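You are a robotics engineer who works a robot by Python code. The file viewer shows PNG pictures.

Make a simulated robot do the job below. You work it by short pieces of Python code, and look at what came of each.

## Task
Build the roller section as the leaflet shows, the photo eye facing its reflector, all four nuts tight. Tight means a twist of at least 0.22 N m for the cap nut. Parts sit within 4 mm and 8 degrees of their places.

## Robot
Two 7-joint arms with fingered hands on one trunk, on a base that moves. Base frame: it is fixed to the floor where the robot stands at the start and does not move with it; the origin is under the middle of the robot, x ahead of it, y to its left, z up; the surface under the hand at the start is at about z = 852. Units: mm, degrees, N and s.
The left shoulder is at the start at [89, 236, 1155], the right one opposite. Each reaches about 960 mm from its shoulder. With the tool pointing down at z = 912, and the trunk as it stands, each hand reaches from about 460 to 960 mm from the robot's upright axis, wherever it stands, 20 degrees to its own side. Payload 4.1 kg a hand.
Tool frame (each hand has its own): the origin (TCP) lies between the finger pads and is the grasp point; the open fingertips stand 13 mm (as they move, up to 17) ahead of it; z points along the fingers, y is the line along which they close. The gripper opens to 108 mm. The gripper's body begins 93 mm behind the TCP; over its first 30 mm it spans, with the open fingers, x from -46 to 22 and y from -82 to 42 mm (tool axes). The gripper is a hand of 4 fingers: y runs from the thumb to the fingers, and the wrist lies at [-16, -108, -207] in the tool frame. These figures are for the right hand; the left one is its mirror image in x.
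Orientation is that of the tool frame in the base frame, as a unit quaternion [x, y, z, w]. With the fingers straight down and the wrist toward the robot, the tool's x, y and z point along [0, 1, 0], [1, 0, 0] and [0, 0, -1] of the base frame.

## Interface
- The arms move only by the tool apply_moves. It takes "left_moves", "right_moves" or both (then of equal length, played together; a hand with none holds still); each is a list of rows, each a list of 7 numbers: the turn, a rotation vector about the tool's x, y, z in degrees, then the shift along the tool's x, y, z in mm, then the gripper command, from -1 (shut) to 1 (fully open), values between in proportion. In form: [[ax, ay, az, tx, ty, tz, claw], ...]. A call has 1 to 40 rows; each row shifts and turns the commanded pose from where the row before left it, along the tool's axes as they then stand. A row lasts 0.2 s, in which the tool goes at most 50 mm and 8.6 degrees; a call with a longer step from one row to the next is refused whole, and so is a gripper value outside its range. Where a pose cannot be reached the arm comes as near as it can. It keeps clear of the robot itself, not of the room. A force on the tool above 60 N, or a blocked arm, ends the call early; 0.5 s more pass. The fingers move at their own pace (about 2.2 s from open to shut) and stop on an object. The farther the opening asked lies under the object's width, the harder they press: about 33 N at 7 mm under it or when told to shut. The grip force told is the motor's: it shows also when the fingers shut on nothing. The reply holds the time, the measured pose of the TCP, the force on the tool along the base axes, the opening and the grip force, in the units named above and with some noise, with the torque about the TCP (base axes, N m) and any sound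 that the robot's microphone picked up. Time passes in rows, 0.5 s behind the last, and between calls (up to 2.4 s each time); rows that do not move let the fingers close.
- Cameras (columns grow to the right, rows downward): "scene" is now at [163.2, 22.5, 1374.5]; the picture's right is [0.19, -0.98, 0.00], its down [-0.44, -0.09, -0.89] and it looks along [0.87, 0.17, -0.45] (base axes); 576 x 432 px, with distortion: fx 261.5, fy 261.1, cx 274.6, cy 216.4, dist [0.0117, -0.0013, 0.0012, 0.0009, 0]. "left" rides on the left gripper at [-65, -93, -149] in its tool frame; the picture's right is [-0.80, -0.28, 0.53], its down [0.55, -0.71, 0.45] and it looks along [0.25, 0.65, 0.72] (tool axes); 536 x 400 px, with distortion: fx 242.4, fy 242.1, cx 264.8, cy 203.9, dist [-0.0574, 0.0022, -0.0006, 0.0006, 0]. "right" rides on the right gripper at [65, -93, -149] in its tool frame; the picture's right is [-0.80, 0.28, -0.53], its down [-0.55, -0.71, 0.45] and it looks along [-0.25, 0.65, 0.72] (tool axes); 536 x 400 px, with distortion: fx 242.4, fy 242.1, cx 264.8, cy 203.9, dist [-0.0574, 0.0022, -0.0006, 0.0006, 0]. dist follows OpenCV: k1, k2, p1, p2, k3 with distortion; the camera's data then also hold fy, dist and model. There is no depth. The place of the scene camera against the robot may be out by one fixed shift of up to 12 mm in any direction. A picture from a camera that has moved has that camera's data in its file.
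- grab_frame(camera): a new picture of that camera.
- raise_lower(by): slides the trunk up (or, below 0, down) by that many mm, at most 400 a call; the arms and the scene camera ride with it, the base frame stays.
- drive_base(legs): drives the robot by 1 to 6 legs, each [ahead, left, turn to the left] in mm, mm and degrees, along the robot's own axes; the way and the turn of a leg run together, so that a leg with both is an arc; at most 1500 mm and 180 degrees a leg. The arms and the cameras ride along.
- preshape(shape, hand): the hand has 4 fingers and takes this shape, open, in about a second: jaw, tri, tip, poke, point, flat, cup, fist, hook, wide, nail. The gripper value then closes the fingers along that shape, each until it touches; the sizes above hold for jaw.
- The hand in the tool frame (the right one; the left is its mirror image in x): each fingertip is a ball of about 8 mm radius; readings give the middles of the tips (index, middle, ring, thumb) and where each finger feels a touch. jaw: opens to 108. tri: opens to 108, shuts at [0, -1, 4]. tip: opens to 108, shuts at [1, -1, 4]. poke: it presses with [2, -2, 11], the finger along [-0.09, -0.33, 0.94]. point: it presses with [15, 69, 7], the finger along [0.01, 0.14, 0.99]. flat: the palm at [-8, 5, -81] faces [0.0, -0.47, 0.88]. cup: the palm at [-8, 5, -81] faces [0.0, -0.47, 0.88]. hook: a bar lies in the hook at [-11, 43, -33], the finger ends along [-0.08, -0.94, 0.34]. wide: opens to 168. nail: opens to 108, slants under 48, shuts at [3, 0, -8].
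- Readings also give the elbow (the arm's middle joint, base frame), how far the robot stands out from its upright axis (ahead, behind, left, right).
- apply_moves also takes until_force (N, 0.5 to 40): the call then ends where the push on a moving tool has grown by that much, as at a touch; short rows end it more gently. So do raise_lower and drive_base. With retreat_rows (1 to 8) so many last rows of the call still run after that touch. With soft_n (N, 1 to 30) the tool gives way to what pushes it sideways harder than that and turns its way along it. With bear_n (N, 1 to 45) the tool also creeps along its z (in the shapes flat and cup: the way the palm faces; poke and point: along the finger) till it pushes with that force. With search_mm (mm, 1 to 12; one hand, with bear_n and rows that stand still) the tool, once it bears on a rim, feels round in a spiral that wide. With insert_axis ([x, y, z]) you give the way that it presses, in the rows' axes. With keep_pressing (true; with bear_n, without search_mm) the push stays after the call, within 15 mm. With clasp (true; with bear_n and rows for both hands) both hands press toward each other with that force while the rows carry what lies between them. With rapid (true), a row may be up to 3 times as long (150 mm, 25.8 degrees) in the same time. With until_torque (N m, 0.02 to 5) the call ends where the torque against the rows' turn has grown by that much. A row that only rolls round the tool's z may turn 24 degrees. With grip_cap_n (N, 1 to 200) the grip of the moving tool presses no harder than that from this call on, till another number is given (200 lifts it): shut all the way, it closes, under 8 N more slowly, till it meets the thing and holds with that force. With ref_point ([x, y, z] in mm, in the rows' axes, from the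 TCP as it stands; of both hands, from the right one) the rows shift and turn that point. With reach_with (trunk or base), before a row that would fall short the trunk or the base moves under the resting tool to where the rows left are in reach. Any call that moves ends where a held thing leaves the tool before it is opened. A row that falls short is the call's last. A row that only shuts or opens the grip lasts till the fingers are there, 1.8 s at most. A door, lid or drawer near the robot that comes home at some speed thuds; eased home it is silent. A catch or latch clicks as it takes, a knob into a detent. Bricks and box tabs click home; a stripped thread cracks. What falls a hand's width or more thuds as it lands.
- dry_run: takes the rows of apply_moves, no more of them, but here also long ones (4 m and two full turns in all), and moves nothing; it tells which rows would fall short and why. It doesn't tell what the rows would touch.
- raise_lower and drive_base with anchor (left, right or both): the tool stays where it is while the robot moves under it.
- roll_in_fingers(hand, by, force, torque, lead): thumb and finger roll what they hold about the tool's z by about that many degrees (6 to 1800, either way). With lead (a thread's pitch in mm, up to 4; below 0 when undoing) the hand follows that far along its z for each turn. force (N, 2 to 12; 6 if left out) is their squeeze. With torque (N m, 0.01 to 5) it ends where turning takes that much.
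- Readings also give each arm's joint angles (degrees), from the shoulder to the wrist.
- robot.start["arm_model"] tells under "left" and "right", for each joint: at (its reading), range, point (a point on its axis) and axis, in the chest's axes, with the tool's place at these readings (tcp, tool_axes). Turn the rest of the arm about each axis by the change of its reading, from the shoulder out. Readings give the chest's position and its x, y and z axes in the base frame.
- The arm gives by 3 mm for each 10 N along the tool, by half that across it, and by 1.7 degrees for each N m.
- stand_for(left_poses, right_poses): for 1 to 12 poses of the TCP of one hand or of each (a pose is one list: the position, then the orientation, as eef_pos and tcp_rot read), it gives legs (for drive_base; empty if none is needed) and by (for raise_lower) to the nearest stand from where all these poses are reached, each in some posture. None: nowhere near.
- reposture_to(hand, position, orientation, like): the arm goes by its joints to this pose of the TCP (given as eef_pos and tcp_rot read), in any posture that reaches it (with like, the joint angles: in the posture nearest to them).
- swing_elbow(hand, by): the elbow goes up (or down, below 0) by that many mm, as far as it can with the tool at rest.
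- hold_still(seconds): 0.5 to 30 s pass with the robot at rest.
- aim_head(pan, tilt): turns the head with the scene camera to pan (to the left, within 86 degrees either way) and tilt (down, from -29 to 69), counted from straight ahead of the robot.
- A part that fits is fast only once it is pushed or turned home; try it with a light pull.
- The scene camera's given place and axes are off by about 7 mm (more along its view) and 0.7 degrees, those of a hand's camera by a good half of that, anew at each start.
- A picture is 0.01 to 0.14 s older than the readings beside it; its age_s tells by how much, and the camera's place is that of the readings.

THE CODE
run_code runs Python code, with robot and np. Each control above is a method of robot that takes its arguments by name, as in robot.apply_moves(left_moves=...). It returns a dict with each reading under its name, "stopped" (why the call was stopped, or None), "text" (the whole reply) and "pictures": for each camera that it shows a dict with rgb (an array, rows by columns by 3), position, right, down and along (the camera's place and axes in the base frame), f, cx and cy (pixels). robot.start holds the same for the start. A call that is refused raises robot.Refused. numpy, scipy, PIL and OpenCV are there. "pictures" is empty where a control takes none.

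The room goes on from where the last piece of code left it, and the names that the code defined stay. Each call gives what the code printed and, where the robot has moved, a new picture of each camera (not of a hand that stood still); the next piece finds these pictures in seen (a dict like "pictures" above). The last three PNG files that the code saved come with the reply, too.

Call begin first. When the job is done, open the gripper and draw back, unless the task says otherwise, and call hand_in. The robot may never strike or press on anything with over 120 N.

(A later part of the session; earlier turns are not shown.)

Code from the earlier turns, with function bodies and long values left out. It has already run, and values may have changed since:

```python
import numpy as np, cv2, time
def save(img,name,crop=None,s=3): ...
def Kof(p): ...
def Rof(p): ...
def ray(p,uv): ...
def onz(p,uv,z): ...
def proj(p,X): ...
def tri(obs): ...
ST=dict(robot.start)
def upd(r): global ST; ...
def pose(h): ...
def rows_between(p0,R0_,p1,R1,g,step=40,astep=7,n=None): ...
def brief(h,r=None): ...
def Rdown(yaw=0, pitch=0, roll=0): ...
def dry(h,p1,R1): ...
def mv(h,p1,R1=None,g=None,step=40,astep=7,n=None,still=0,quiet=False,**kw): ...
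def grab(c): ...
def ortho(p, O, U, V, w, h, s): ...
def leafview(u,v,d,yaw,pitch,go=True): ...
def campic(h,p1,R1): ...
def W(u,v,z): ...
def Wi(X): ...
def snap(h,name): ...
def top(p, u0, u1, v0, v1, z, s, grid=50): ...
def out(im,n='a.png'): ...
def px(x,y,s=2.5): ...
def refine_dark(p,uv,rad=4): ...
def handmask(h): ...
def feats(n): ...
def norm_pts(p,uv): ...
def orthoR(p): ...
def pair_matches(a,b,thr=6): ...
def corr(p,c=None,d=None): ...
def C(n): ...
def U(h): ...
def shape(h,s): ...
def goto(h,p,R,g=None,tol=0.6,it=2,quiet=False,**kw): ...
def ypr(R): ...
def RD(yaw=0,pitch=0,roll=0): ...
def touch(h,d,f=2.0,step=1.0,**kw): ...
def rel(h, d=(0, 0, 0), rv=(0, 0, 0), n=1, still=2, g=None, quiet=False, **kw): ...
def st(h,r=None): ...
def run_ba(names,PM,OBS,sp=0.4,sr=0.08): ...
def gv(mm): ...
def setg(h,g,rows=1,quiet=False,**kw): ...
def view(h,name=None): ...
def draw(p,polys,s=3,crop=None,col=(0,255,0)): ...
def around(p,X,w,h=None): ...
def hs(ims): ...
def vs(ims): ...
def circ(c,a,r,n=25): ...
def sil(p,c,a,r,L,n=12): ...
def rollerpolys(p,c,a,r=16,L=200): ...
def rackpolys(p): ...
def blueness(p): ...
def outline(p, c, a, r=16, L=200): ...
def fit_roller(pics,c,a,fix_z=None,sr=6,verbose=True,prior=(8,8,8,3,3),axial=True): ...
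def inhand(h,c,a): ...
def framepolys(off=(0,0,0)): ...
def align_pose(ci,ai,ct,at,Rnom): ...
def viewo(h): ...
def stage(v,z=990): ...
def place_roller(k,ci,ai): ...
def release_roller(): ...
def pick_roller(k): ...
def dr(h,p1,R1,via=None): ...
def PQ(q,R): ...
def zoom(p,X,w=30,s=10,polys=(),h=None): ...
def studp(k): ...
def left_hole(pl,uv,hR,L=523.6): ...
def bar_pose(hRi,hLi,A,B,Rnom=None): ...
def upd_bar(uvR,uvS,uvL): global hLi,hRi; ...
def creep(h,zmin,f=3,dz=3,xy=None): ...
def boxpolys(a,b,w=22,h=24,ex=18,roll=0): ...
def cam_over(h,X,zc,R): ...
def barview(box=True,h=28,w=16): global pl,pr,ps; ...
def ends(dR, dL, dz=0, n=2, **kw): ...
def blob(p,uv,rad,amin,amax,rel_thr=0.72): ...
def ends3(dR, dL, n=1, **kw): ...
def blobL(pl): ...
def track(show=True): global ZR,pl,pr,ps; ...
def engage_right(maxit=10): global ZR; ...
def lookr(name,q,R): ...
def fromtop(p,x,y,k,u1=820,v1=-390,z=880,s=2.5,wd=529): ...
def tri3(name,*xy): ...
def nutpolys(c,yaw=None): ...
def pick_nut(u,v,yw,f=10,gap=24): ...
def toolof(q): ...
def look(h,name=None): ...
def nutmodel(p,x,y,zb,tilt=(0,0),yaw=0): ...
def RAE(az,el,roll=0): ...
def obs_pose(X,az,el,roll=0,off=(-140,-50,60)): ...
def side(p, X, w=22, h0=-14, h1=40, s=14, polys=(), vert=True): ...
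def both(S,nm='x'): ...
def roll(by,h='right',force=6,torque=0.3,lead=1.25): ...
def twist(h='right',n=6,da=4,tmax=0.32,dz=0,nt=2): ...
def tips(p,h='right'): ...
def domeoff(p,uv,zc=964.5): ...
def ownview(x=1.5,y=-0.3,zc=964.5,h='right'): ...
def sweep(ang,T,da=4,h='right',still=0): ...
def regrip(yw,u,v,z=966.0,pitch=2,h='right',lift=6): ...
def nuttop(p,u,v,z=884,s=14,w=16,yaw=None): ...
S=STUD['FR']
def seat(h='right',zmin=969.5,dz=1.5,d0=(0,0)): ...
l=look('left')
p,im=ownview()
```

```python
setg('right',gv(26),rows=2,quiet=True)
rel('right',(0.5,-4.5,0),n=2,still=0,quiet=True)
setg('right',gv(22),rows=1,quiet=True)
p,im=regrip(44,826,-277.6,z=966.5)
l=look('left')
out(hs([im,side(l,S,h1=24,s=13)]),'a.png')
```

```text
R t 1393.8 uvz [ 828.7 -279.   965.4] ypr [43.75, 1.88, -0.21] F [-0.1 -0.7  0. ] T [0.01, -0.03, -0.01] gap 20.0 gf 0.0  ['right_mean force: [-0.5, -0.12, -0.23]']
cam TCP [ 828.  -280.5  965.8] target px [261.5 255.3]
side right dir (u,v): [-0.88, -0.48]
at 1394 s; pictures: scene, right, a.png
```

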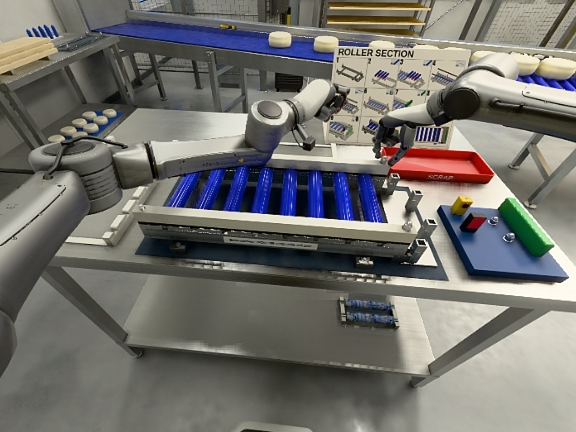

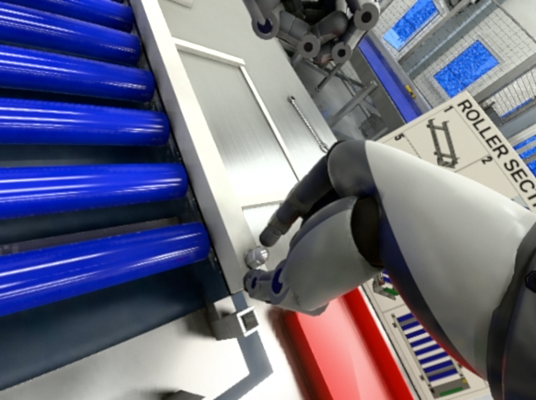

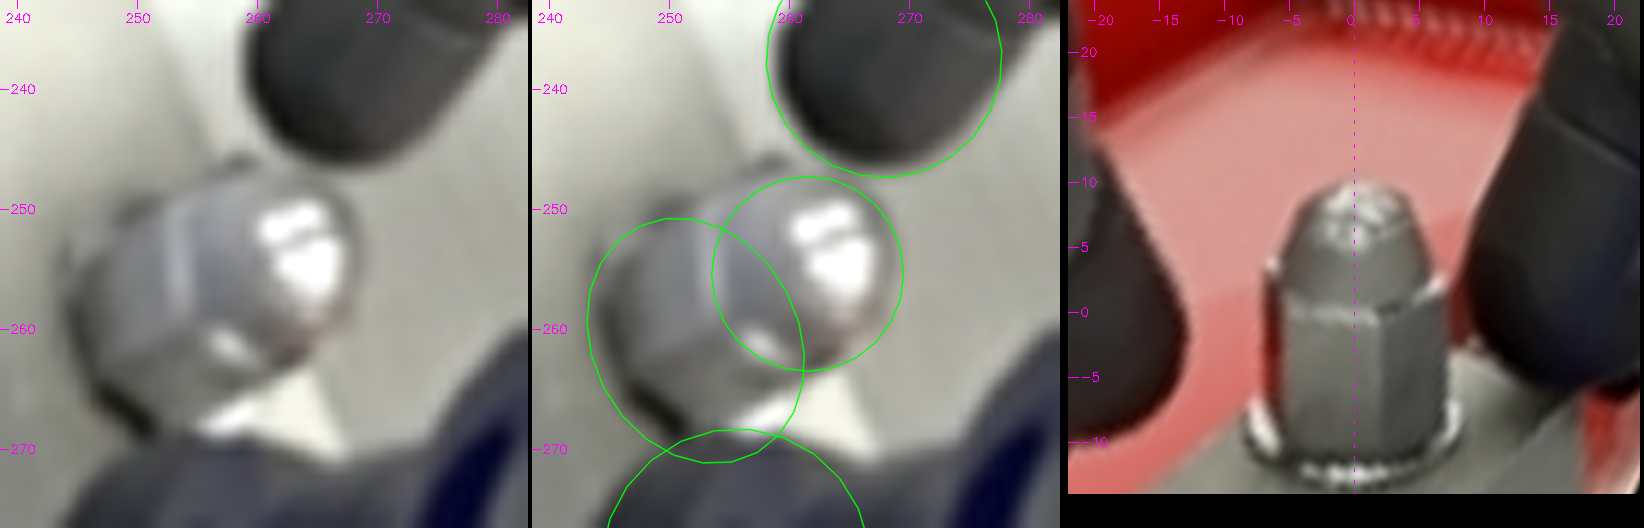

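```python
def clean(h='right'):
    tc=ST[h+'_touch']; F=Wi(ST[h+'_mean force'])
    return tc[0] is not None and tc[3] is not None and tc[0][1]<8.6 and tc[3][1]>-9.6 and tc[0][2]<6.3 and tc[3][2]<5.2 and np.hypot(*F[:2])<5
def squeeze(h='right'):
    setg(h,-1,rows=3,grip_cap_n=10)
    if not clean(h): print('not clean at 10 N'); return False
    setg(h,-1,rows=5,grip_cap_n=40)
    if not clean(h): print('not clean at 33 N'); return False
    return True
if squeeze():
    r=sweep(40,0.34)
l=look('left'); p,im=ownview()
out(hs([im,side(l,S,h1=24,s=13)]),'a.png')
```

```text
R t 1395.5 uvz [ 829.  -279.3  965.5] ypr [43.85, 1.74, -0.14] F [ 0.  -1.8  0.1] T [-0.08, 0.02, -0.02] gap 9.2 gf 5.6  ['right_mean force: [0.24, -0.55, 0.28]', 'right_touch: [[2.6, 7.8, 7.2], -, -, [-1.5, -20.5, 12.8]]']
[[0.9, 10.3, 5.6], [-9.6, -3.4, -60.6], [-27.1, -6.3, -67.8], [-1.2, -17.3, 4.6]]
not clean at 10 N
cam TCP [ 827.4 -280.5  965. ] target px [262.1 254.9]
side right dir (u,v): [-0.88, -0.48]
at 1396 s; pictures: scene, right, a.png
```

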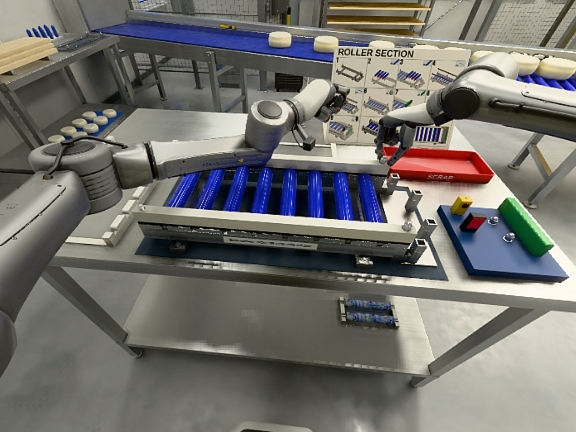

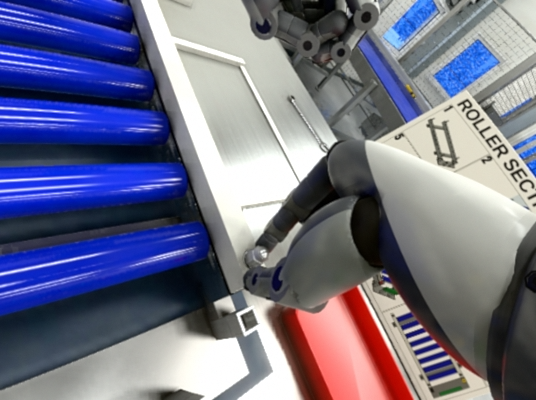

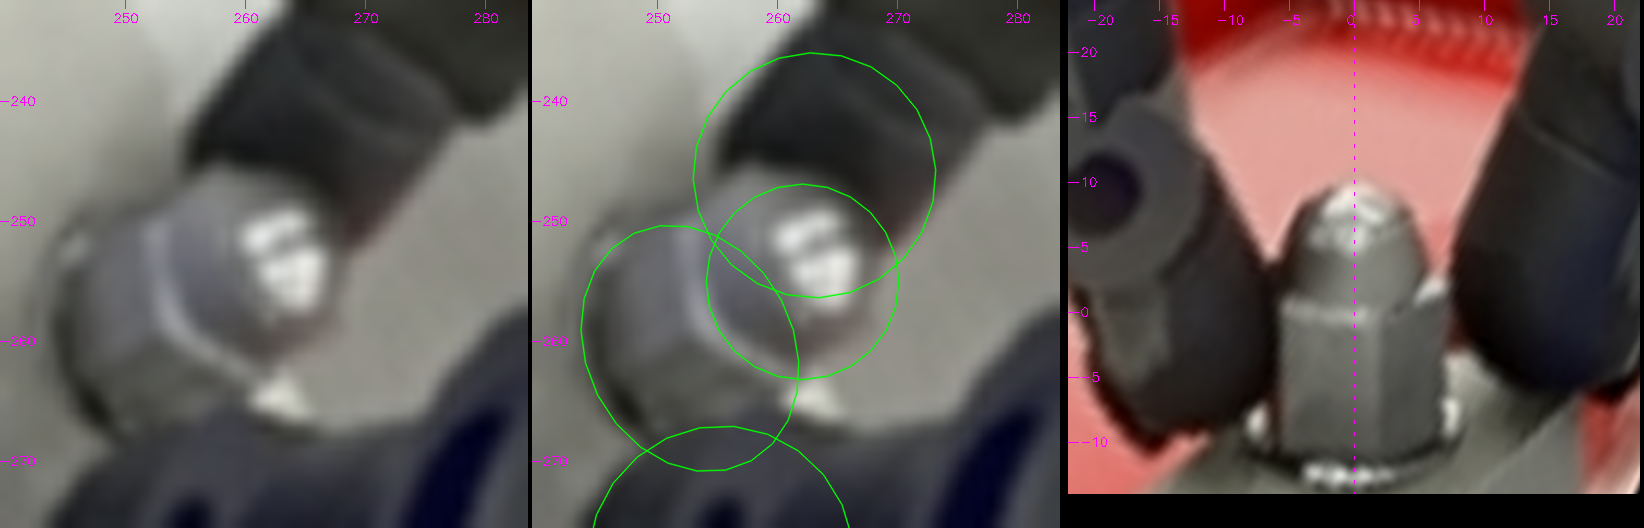

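```python
setg('right',gv(20),rows=1,quiet=True)
p_,R_=pose('right')
r=mv('right',p_+R_.apply([0.4,0.5,0])*[1,1,0]+[0,0,1.4],None,n=1,still=2,quiet=True); st('right',r)
if squeeze():
    r=sweep(40,0.34)
l=look('left'); p,im=ownview()
out(hs([im,side(l,S,h1=24,s=13)]),'a.png')
```

```text
R t 1397.6 uvz [ 828.2 -279.1  967.7] ypr [43.75, 1.78, -0.24] F [-0.3  0.5  0. ] T [0.01, -0.02, -0.02] gap 21.5 gf 0.1  ['right_mean force: [0.1, -0.28, 0.0]']
R t 1399.5 uvz [ 827.9 -279.4  967.2] ypr [43.74, 1.85, -0.1] F [ 1.1 -0.7  0. ] T [-0.01, 0.03, -0.02] gap 10.9 gf 9.4  ['right_mean force: [0.54, -0.32, 0.26]', 'right_touch: [[0.6, 5.0, 3.6], -, -, [-0.4, -7.7, 3.1]]']
[[1.3, 10.0, 4.1], [-9.0, -3.1, -59.7], [-27.1, -7.0, -69.4], [-0.5, -14.2, 2.2]]
R t 1401.0 uvz [ 828.6 -279.8  967.4] ypr [43.74, 1.96, -0.06] F [-0.4 -2.5  0.4] T [0.01, -0.03, -0.01] gap 7.4 gf 32.7  ['right_mean force: [0.46, -1.51, -0.11]', 'right_touch: [[1.0, 6.4, 4.2], -, -, [0.1, -6.5, 4.0]]']
[[1.3, 10.0, 4.1], [-8.7, -2.4, -63.5], [-26.9, -4.1, -70.5], [-0.3, -12.0, 2.0]]
R t 1403.6 uvz [ 826.3 -279.6  966.5] ypr [4.21, 2.11, -0.08] F [-5.6 -7.   0.5] T [-0.03, 0.0, 0.16] gap 6.8 gf 33.3  ['right_touch: [[1.3, 4.8, 3.3], -, -, [1.3, -8.1, 2.8]]']
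[[1.8, 9.1, 3.5], [0.3, -12.5, 2.2]]
cam TCP [ 826.  -280.3  966.2] target px [261.2 255.4]
side right dir (u,v): [-0.88, -0.47]
at 1404 s; pictures: scene, right, a.png
```

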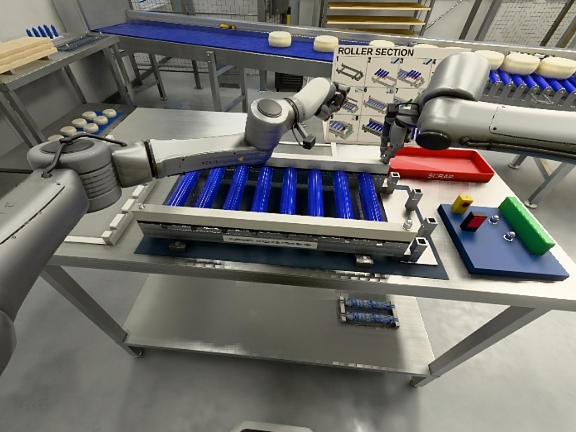

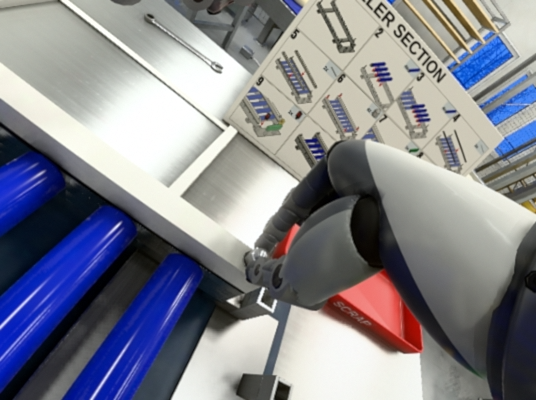

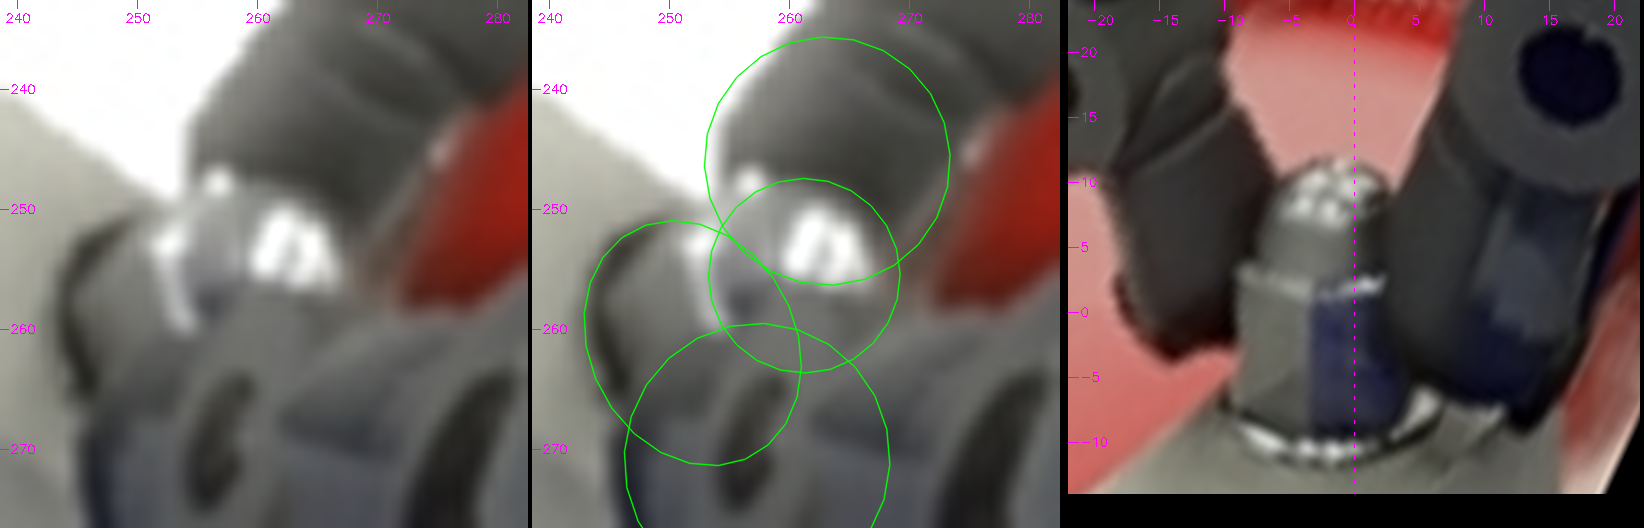

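```python
def relieve(h='right',n=3,k=0.22):
    for i in range(n):
        r=upd(robot.apply_moves(**{h+'_moves':[[0,0,0,0,0,0,-1.0]]*2})) if i==0 else None
        F=Wi(ST[h+'_mean force'])
        if np.hypot(*F[:2])<2: break
        rel(h,(k*F[0],k*F[1],0),n=1,still=2,quiet=True)
    print('relieved',Wi(ST[h+'_mean force']),ST[h+'_ft_torque'],ST[h+'_touch'])
def sweep(ang,T,da=4,h='right',still=0):
    sx=1 if h=='right' else -1
    n=int(np.ceil(ang/da)); p_,R_=pose(h); ax=R_.inv().apply([0,0,-1.])*ang/n
    r=upd(robot.apply_moves(**{h+'_moves':[[*map(float,ax),0,0,0,-1.0]]*n+[[0,0,0,0,0,0,-1.0]]*still},until_torque=T,ref_point=[1.3*sx,-0.8,3.5])); st(h,r); print([ST[h+'_fingertips'][k] for k in(0,3)]); return r
relieve()
r=sweep(32,0.25)
l=look('left'); p,im=ownview()
out(hs([im,side(l,S,h1=24,s=13)]),'a.png')
```

```text
relieved [-0.6 -1.3  0.3] [0.01, 0.01, 0.13] [[0.7, 5.6, 3.6], None, None, [1.0, -6.9, 2.6]]
R t 1408.8 uvz [ 822.4 -289.5  971. ] ypr [-28.48, 2.43, -0.73] F [ -8.3 -19.3   5.9] T [-0.08, 0.06, 0.14] gap 0.7 gf 13.5  ['right_touch: [-, -, -, [5.8, -7.1, 5.5]]']
[[2.4, 6.2, 3.7], [0.5, -6.7, 3.2]]
cam TCP [ 821.8 -290.9  969.5] target px [258.9 256.8]
side right dir (u,v): [-0.88, -0.48]
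at 1409 s; pictures: scene, right, a.png
```

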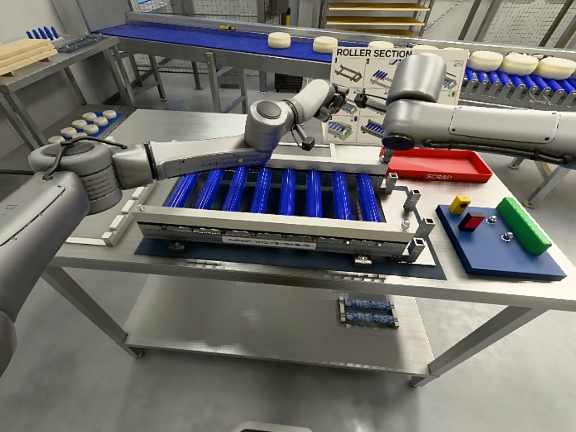

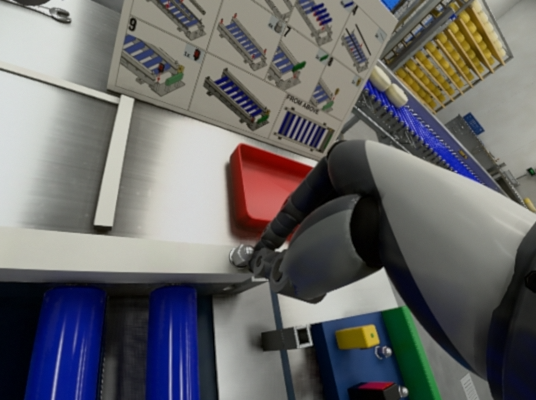

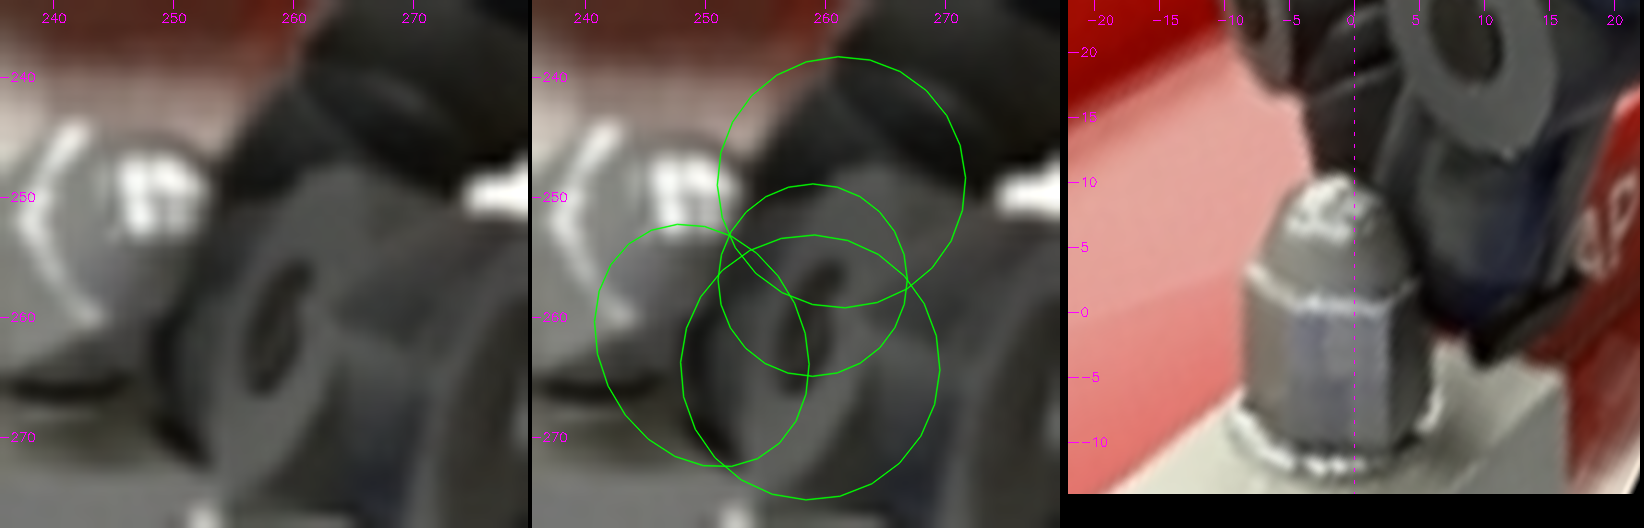

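```python
rel('right',(-1.2,-3.5,1.5),n=2,still=0,quiet=True)
rel('right',(0,0,18),n=3,still=0,quiet=True)
setg('right',gv(21),rows=2,quiet=True)
def regrip(yw,u,v,z=966.0,pitch=2,h='right',lift=6,x=1.0):
    sx=1 if h=='right' else -1
    R=RD(yw,pitch); P=W(u,v,0)-R.apply([x*sx,-0.5,0])*[1,1,0]
    if U(h)[2]<z+lift-1: rel(h,(0,0,z+lift-U(h)[2]),n=2,still=0,quiet=True)
    z1=max(U(h)[2],z+lift)
    mv(h,P+[0,0,z1],R,astep=6,still=2,quiet=True)
    if z1>z+lift+2: mv(h,P+[0,0,z+lift],R,step=4,still=2,quiet=True)
    r=mv(h,P+[0,0,z],R,step=2,still=2,quiet=True); st(h,r)
    p,im=ownview(x=x*sx,y=-0.5,h=h); return p,im
p,im=regrip(0,826,-277.8,z=966.0)
l=look('left')
out(hs([im,side(l,S,h1=24,s=13)]),'a.png')
```

```text
R t 1415.9 uvz [ 827.9 -278.8  966.1] ypr [-0.1, 2.27, -0.01] F [-0.7  0.1  0.7] T [0.02, 0.04, -0.02] gap 22.4 gf 0.0  ['right_mean force: [-0.36, -0.02, -0.12]']
cam TCP [ 826.8 -278.9  963.8] target px [263.4 254.9]
side right dir (u,v): [-0.88, -0.47]
at 1416 s; pictures: scene, right, a.png
```

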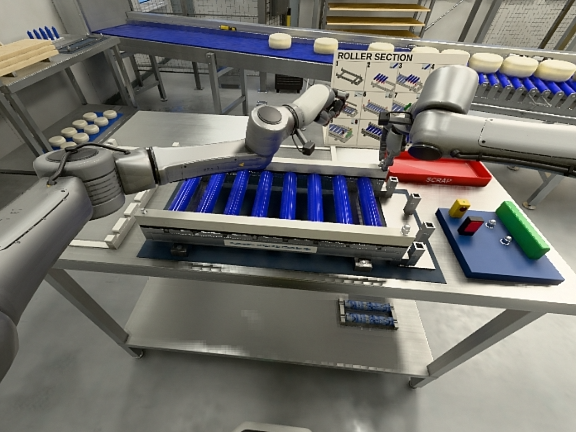

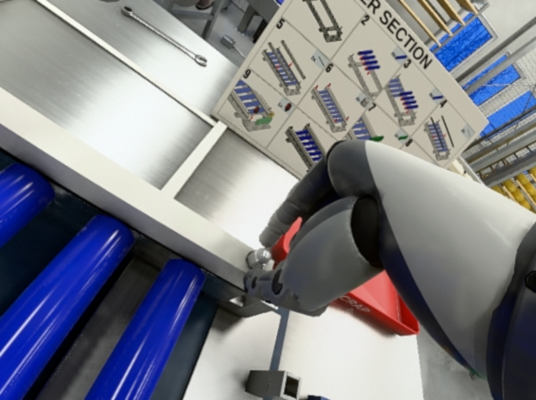

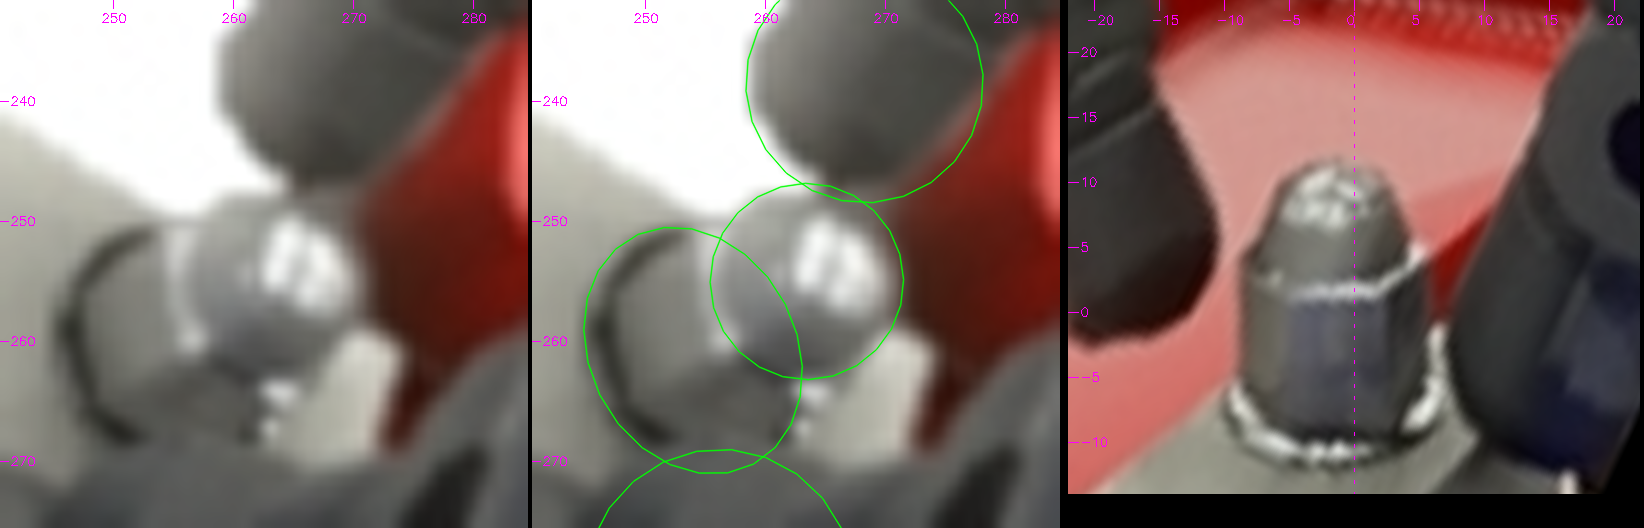

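```python
rel('right',(-0.5,0,0.4),n=1,still=1)
if squeeze():
    r=sweep(38,0.34)
l=look('left'); p,im=ownview(x=1.0)
out(hs([im,side(l,S,h1=24,s=13)]),'a.png')
```

```text
R t 1416.4 uvz [ 826.7 -277.6  966. ] ypr [-0.1, 2.27, -0.01] F [ 0.3  0.9 -0.1] T [0.01, 0.02, -0.03] gap 22.4 gf 0.1  
R t 1418.3 uvz [ 826.6 -277.7  966. ] ypr [-0.1, 2.27, -0.01] F [-0.3 -0.2 -0.8] T [0.03, 0.01, 0.02] gap 7.7 gf 9.9  ['right_mean force: [-0.34, -0.23, 0.17]', 'right_touch: [[1.6, 6.1, 3.9], -, -, [-0.7, -6.5, 4.3]]']
[[1.6, 10.8, 3.8], [-9.2, -3.7, -59.2], [-26.3, -6.5, -69.4], [-0.1, -12.9, 3.4]]
R t 1419.8 uvz [ 826.3 -277.9  965.8] ypr [-0.1, 2.27, -0.01] F [-2.3 -0.3  0.3] T [0.05, -0.01, 0.05] gap 5.8 gf 32.6  ['right_mean force: [-1.97, -1.26, 0.13]', 'right_touch: [[1.0, 7.8, 4.6], -, -, [0.9, -5.4, 3.2]]']
[[1.6, 10.8, 3.8], [-9.4, -2.9, -63.9], [-26.7, -3.8, -71.1], [1.8, -11.9, 2.9]]
R t 1423.3 uvz [ 822.2 -290.4  967.1] ypr [-38.37, 2.11, -0.7] F [-13.8 -22.1   1.4] T [-0.07, 0.06, 0.17] gap 4.6 gf 33.0  
[[2.0, 4.3, 1.9], [1.8, -2.1, -0.5]]
cam TCP [ 821.2 -291.3  966.2] target px [261.8 255.8]
side right dir (u,v): [-0.88, -0.48]
at 1423 s; pictures: scene, right, a.png
```

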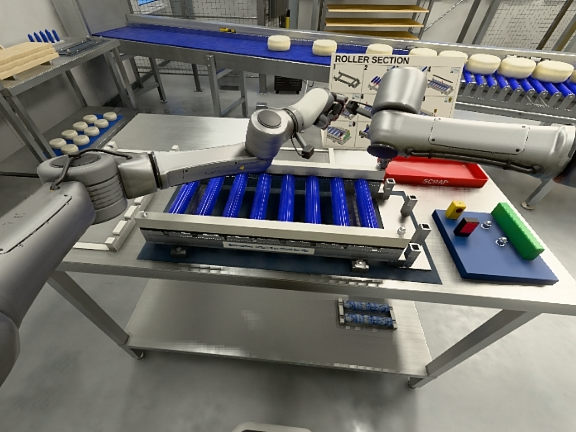

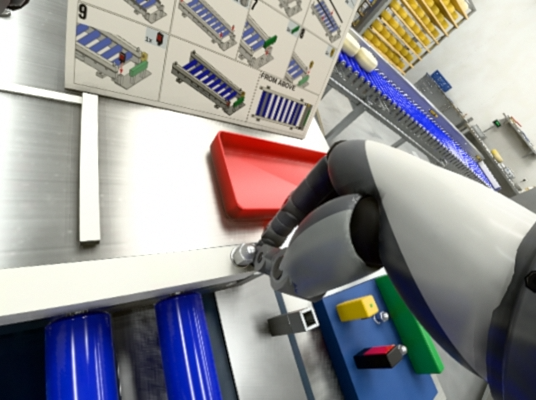

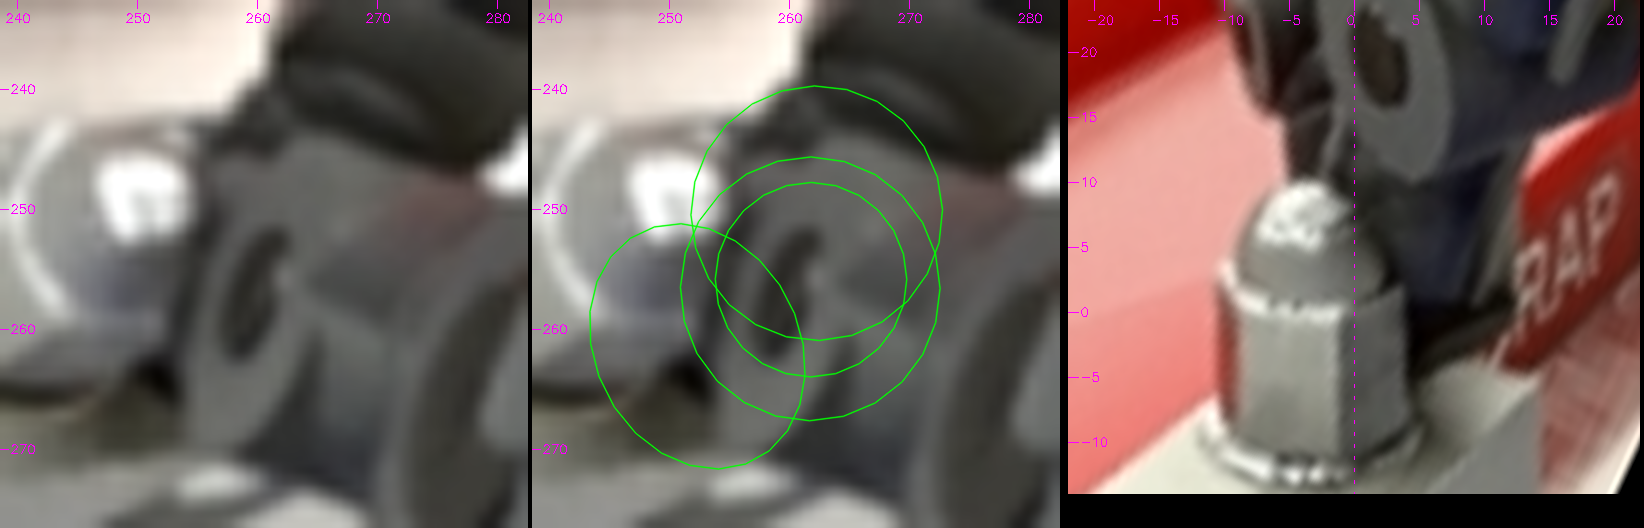

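```python
rel('right',(-2.5,-5,1),n=2,still=0,quiet=True)
rel('right',(0,0,18),n=3,still=0,quiet=True)
setg('right',gv(21),rows=2,quiet=True)
p,im=regrip(45,825.6,-277.6,z=967.0,x=0.5)
l=look('left')
out(hs([im,side(l,S,h1=24,s=13)]),'a.png')
```

```text
R t 1432.5 uvz [ 825.9 -278.5  965.6] ypr [45.3, 2.07, -0.05] F [-0.4  0.5 -0.1] T [-0.01, -0.01, -0.01] gap 22.2 gf 0.1  ['right_mean force: [0.09, -0.28, -0.19]']
cam TCP [ 824.6 -279.1  965.1] target px [263.  255.9]
side right dir (u,v): [-0.88, -0.47]
at 1433 s; pictures: scene, right, a.png
```

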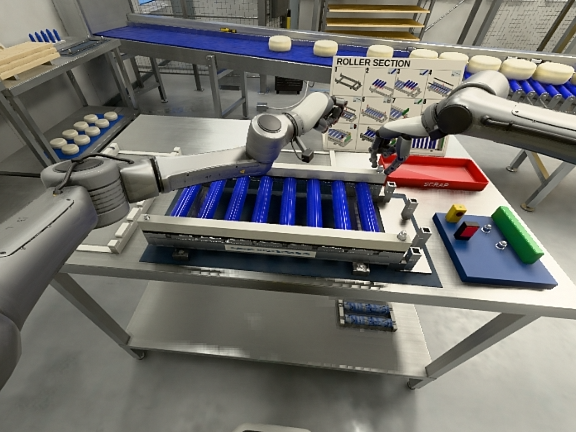

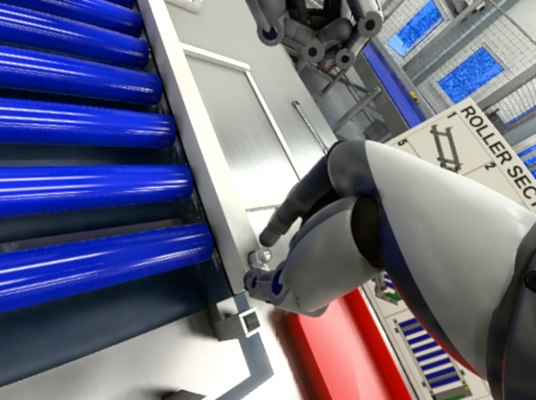

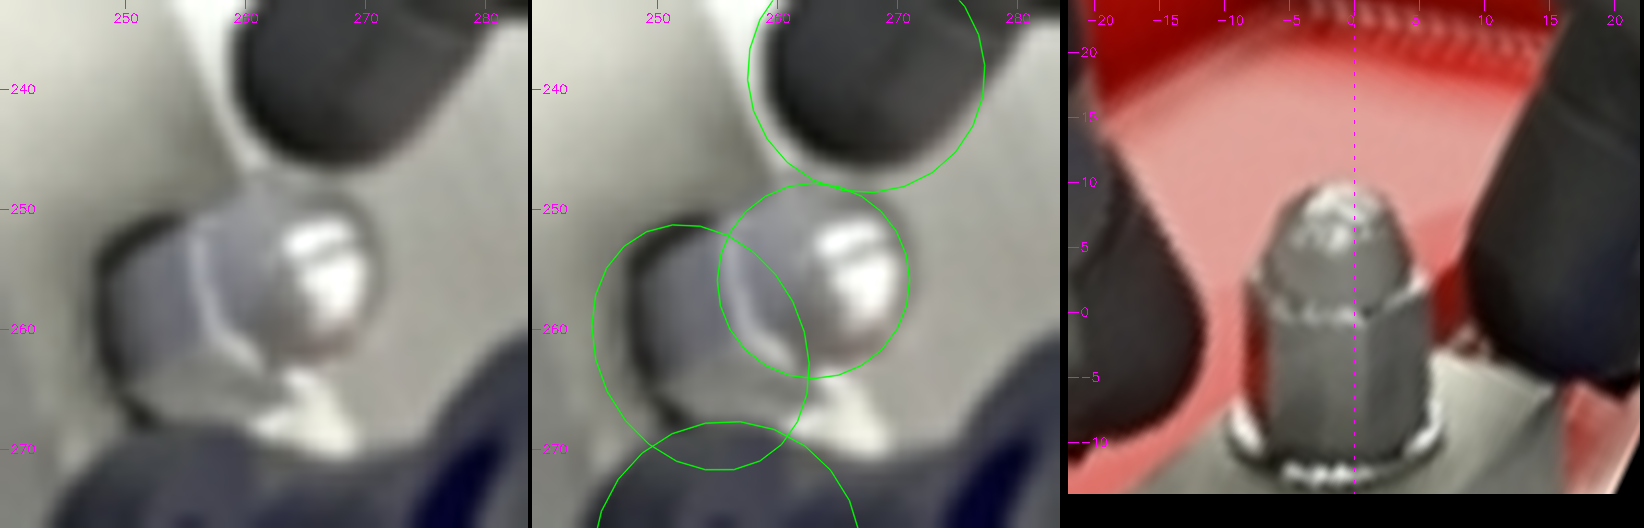

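```python
def steps(seq,h='right',tgt=0.29,kx=0.12):
    sx=1 if h=='right' else -1
    for a in seq:
        p_,R_=pose(h); Ft=R_.inv().apply(ST[h+'_wrist_force']); 
        d=np.array([-np.clip(kx*Ft[0],-0.7,0.7),np.clip(0.12*Ft[1],-.6,.6),0])
        n=int(np.ceil(a/6)); ax=R_.inv().apply([0,0,-1.])*a/n
        r=upd(robot.apply_moves(**{h+'_moves':[[*map(float,ax),*map(float,d/n),-1.0]]*n},ref_point=[0.8*sx,-0.6,3.5]))
        p_,R_=pose(h); Ft=R_.inv().apply(ST[h+'_wrist_force']); T=ST[h+'_ft_torque'][2]; tc=ST[h+'_touch']
        print('t',ST['time'],'yaw %.1f'%ypr(R_)[0],U(h),'Ftool',Ft.round(1),'T',np.round(R_.inv().apply(ST[h+'_ft_torque']),2).tolist(),'gf',ST[h+'_grip_force'],tc[0],tc[3],r['stopped'] or '')
        if T>=tgt or abs(Ft[0])>7 or r['stopped']: break
rel('right',(0.3,0.2,1.3),n=1,still=2)
if squeeze():
    steps([12,8,6,6,6,6])
l=look('left'); p,im=ownview(x=0.5)
out(hs([im,side(l,S,h1=24,s=13)]),'a.png')
```

```text
R t 1433.4 uvz [ 826.7 -277.7  968.2] ypr [45.3, 2.07, -0.05] F [-0.4  0.6  0.1] T [0.01, 0.03, 0.0] gap 22.2 gf 0.1  ['right_mean force: [0.28, 0.06, 0.27]']
R t 1434.9 uvz [ 827.1 -277.4  967.9] ypr [45.3, 2.07, -0.05] F [ 0.7 -0.  -0.1] T [-0.02, -0.04, 0.04] gap 9.0 gf 10.6  ['right_mean force: [0.59, 0.82, 0.15]', 'right_touch: [[0.5, 5.8, 3.2], -, -, [-0.1, -7.2, 2.5]]']
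[[1.4, 11.3, 3.9], [-9.0, -3.7, -55.9], [-27.0, -8.5, -65.0], [0.0, -12.5, 2.7]]
R t 1436.4 uvz [ 826.6 -278.1  967.7] ypr [45.19, 2.06, -0.05] F [-0.2 -2.   0.4] T [0.05, -0.02, -0.01] gap 6.1 gf 32.8  ['right_mean force: [0.19, -0.71, -0.08]', 'right_touch: [[1.4, 7.1, 3.5], -, -, [0.2, -6.0, 1.9]]']
[[1.4, 11.3, 3.9], [-8.4, -2.8, -63.1], [-26.9, -4.1, -70.9], [1.3, -11.1, 1.5]]
t 1437.3 yaw 33.5 [ 827.  -278.   967.9] Ftool [-1.7 -1.7 -0.2] T [0.01, 0.01, -0.18] gf 33.1 [1.1, 6.0, 4.1] [1.7, -6.6, 3.1] 
t 1438.2 yaw 25.5 [ 823.7 -271.8  972.1] Ftool [13.   0.1 -3.2] T [-0.06, 0.37, 0.09] gf 33.0 [-2.5, 5.0, 9.0] [-2.5, -5.6, 6.7] 
cam TCP [ 822.4 -271.3  973. ] target px [257.6 259. ]
side right dir (u,v): [-0.88, -0.48]
at 1438 s; pictures: scene, right, a.png
```

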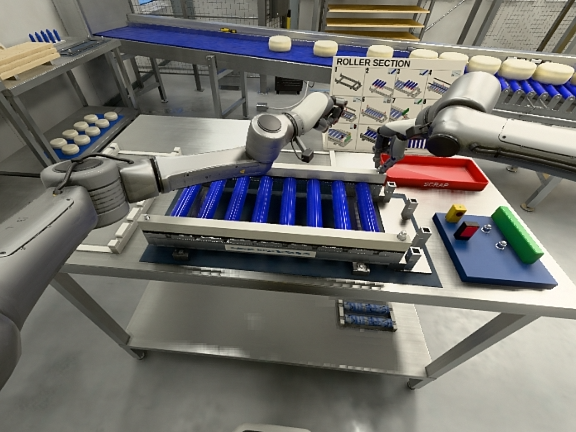

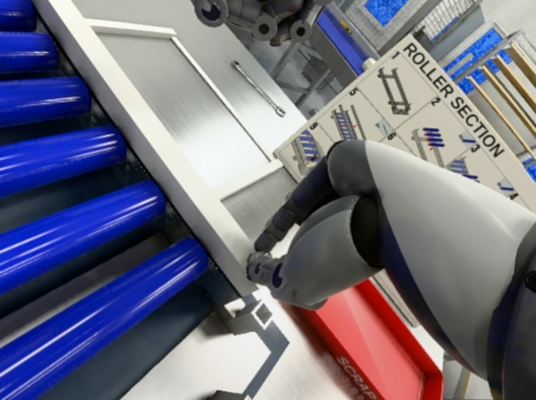

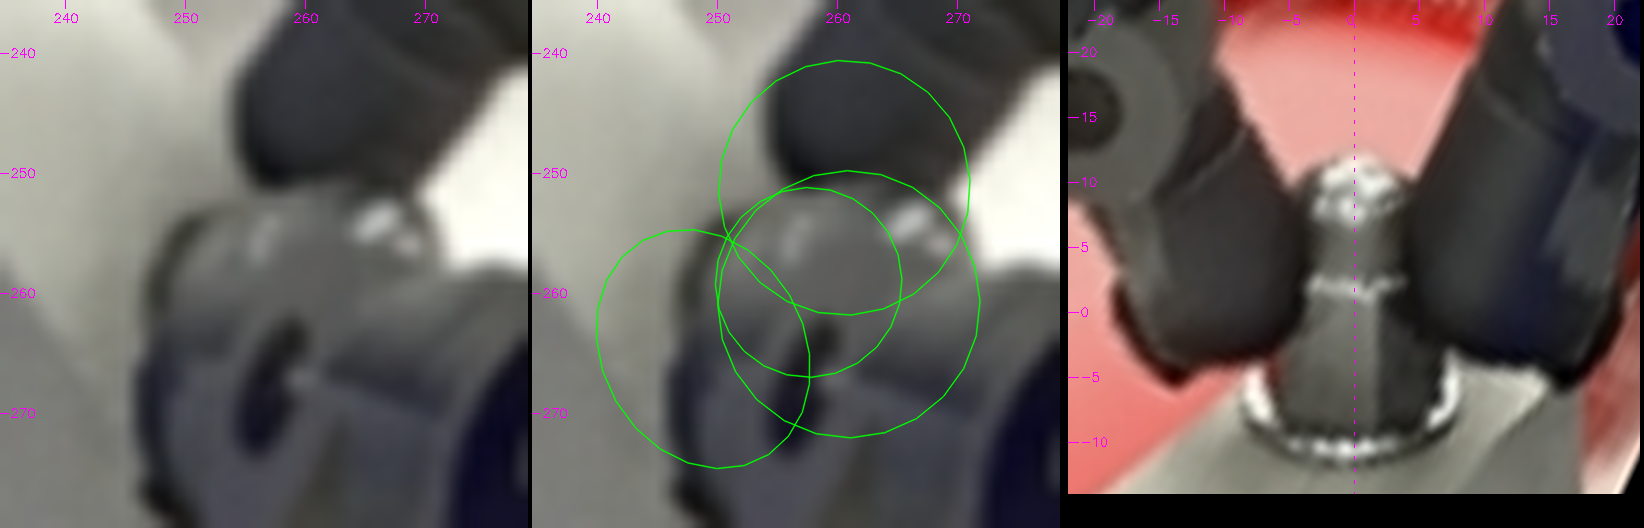

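```python
setg('right',gv(24),rows=2,quiet=True)
rel('right',(0,0,14),n=3,still=0,quiet=True)
setg('right',gv(21),rows=2,quiet=True)
p,im=regrip(-7,825.6,-277.4,z=965.5,x=0.7,pitch=4)
l=look('left')
out(hs([im,side(l,S,h1=24,s=13)]),'a.png')
print(ST['right_joint angles'],Wi(ST['right_elbow']))
```

```text
R t 1446.8 uvz [ 824.7 -278.3  967.5] ypr [-7.08, 3.97, 0.02] F [-0.1 -0.8  0.7] T [0.02, -0.0, 0.02] gap 19.8 gf 0.1  ['right_mean force: [0.08, -0.07, 0.04]']
cam TCP [ 824.6 -277.7  964.2] target px [263.4 255.2]
side right dir (u,v): [-0.88, -0.47]
[70.8, 59.0, -70.7, 109.4, 45.1, -74.2, 79.6] [ 479.1 -545.2 1157.3]
at 1447 s; pictures: scene, right, a.png
```

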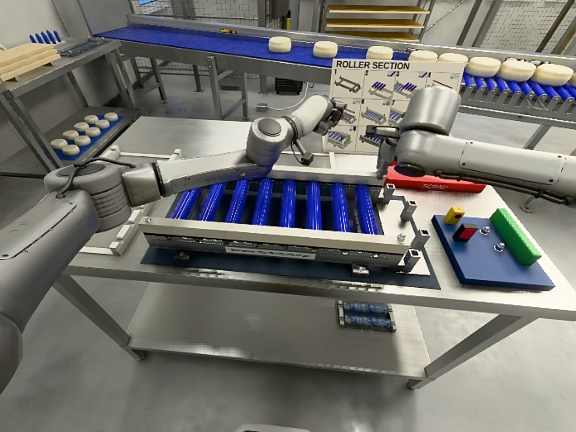

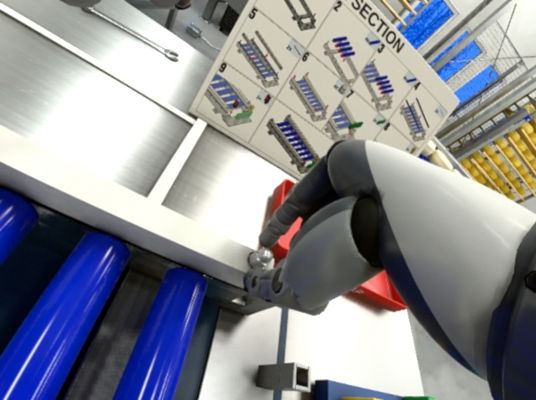

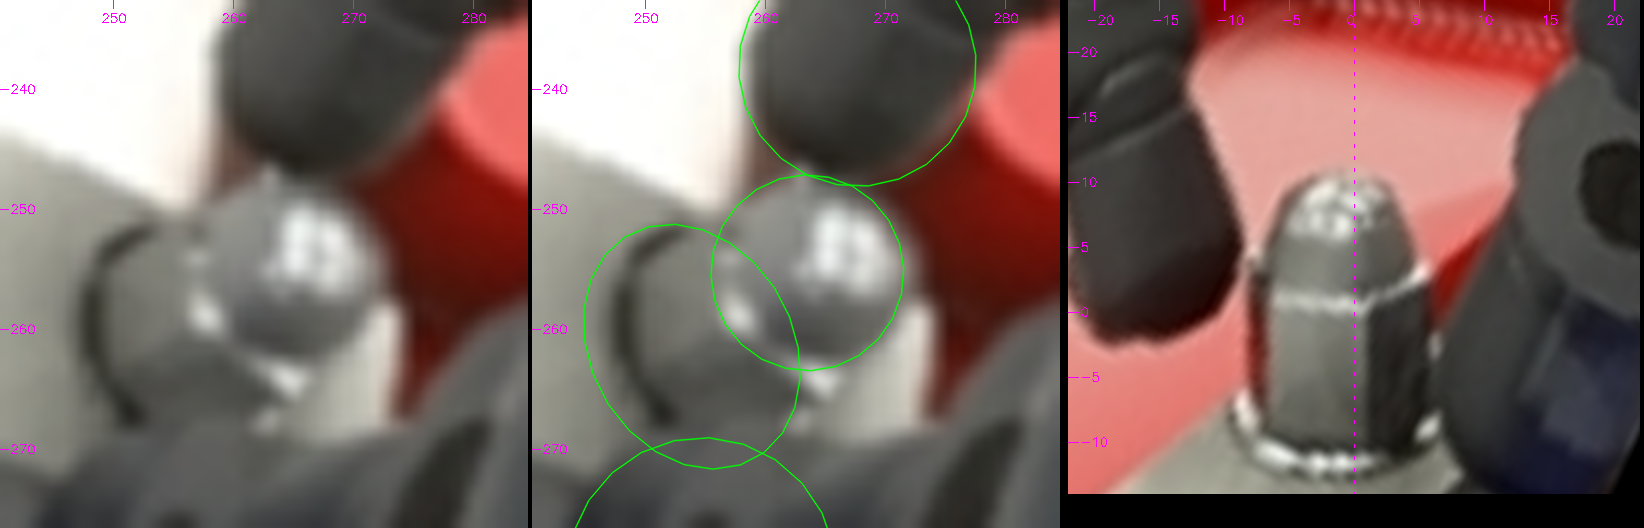

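```python
p_,R_=pose('right')
r=mv('right',p_+R_.apply([-0.8,0.3,0])*[1,1,0]+[0,0,1.0],None,n=1,still=2,quiet=True); st('right',r)
p,im=ownview(x=0.7,y=-0.5); l=look('left')
setg('right',-1,rows=3,grip_cap_n=10)
p,im2=ownview(x=0.7,y=-0.5); l2=look('left')
out(vs([hs([im,side(l,S,h1=24,s=13)]),hs([im2,side(l2,S,h1=24,s=13)])]),'a.png')
```

```text
R t 1447.5 uvz [ 826.3 -278.   965.3] ypr [-7.24, 4.13, 0.03] F [-0.4  0.1  0.8] T [0.04, 0.01, -0.01] gap 19.8 gf 0.1  ['right_mean force: [-0.16, -0.17, -0.28]']
cam TCP [ 824.7 -279.5  966.1] target px [262.  256.1]
R t 1449.4 uvz [ 826.3 -277.8  965.1] ypr [-7.24, 3.97, 0.03] F [-2.8 -0.1 -0.4] T [0.03, 0.01, -0.03] gap 8.9 gf 10.1  ['right_mean force: [-1.37, -0.43, 0.1]', 'right_touch: [[2.7, 6.2, 3.7], -, -, [-1.1, -8.4, 5.1]]']
[[1.5, 11.6, 3.3], [-9.1, -3.3, -61.2], [-27.1, -5.7, -70.4], [-0.1, -13.2, 2.3]]
cam TCP [ 824.8 -279.3  966. ] target px [262.2 256. ]
side right dir (u,v): [-0.88, -0.47]
side right dir (u,v): [-0.88, -0.47]
at 1449 s; pictures: scene, right, a.png
```

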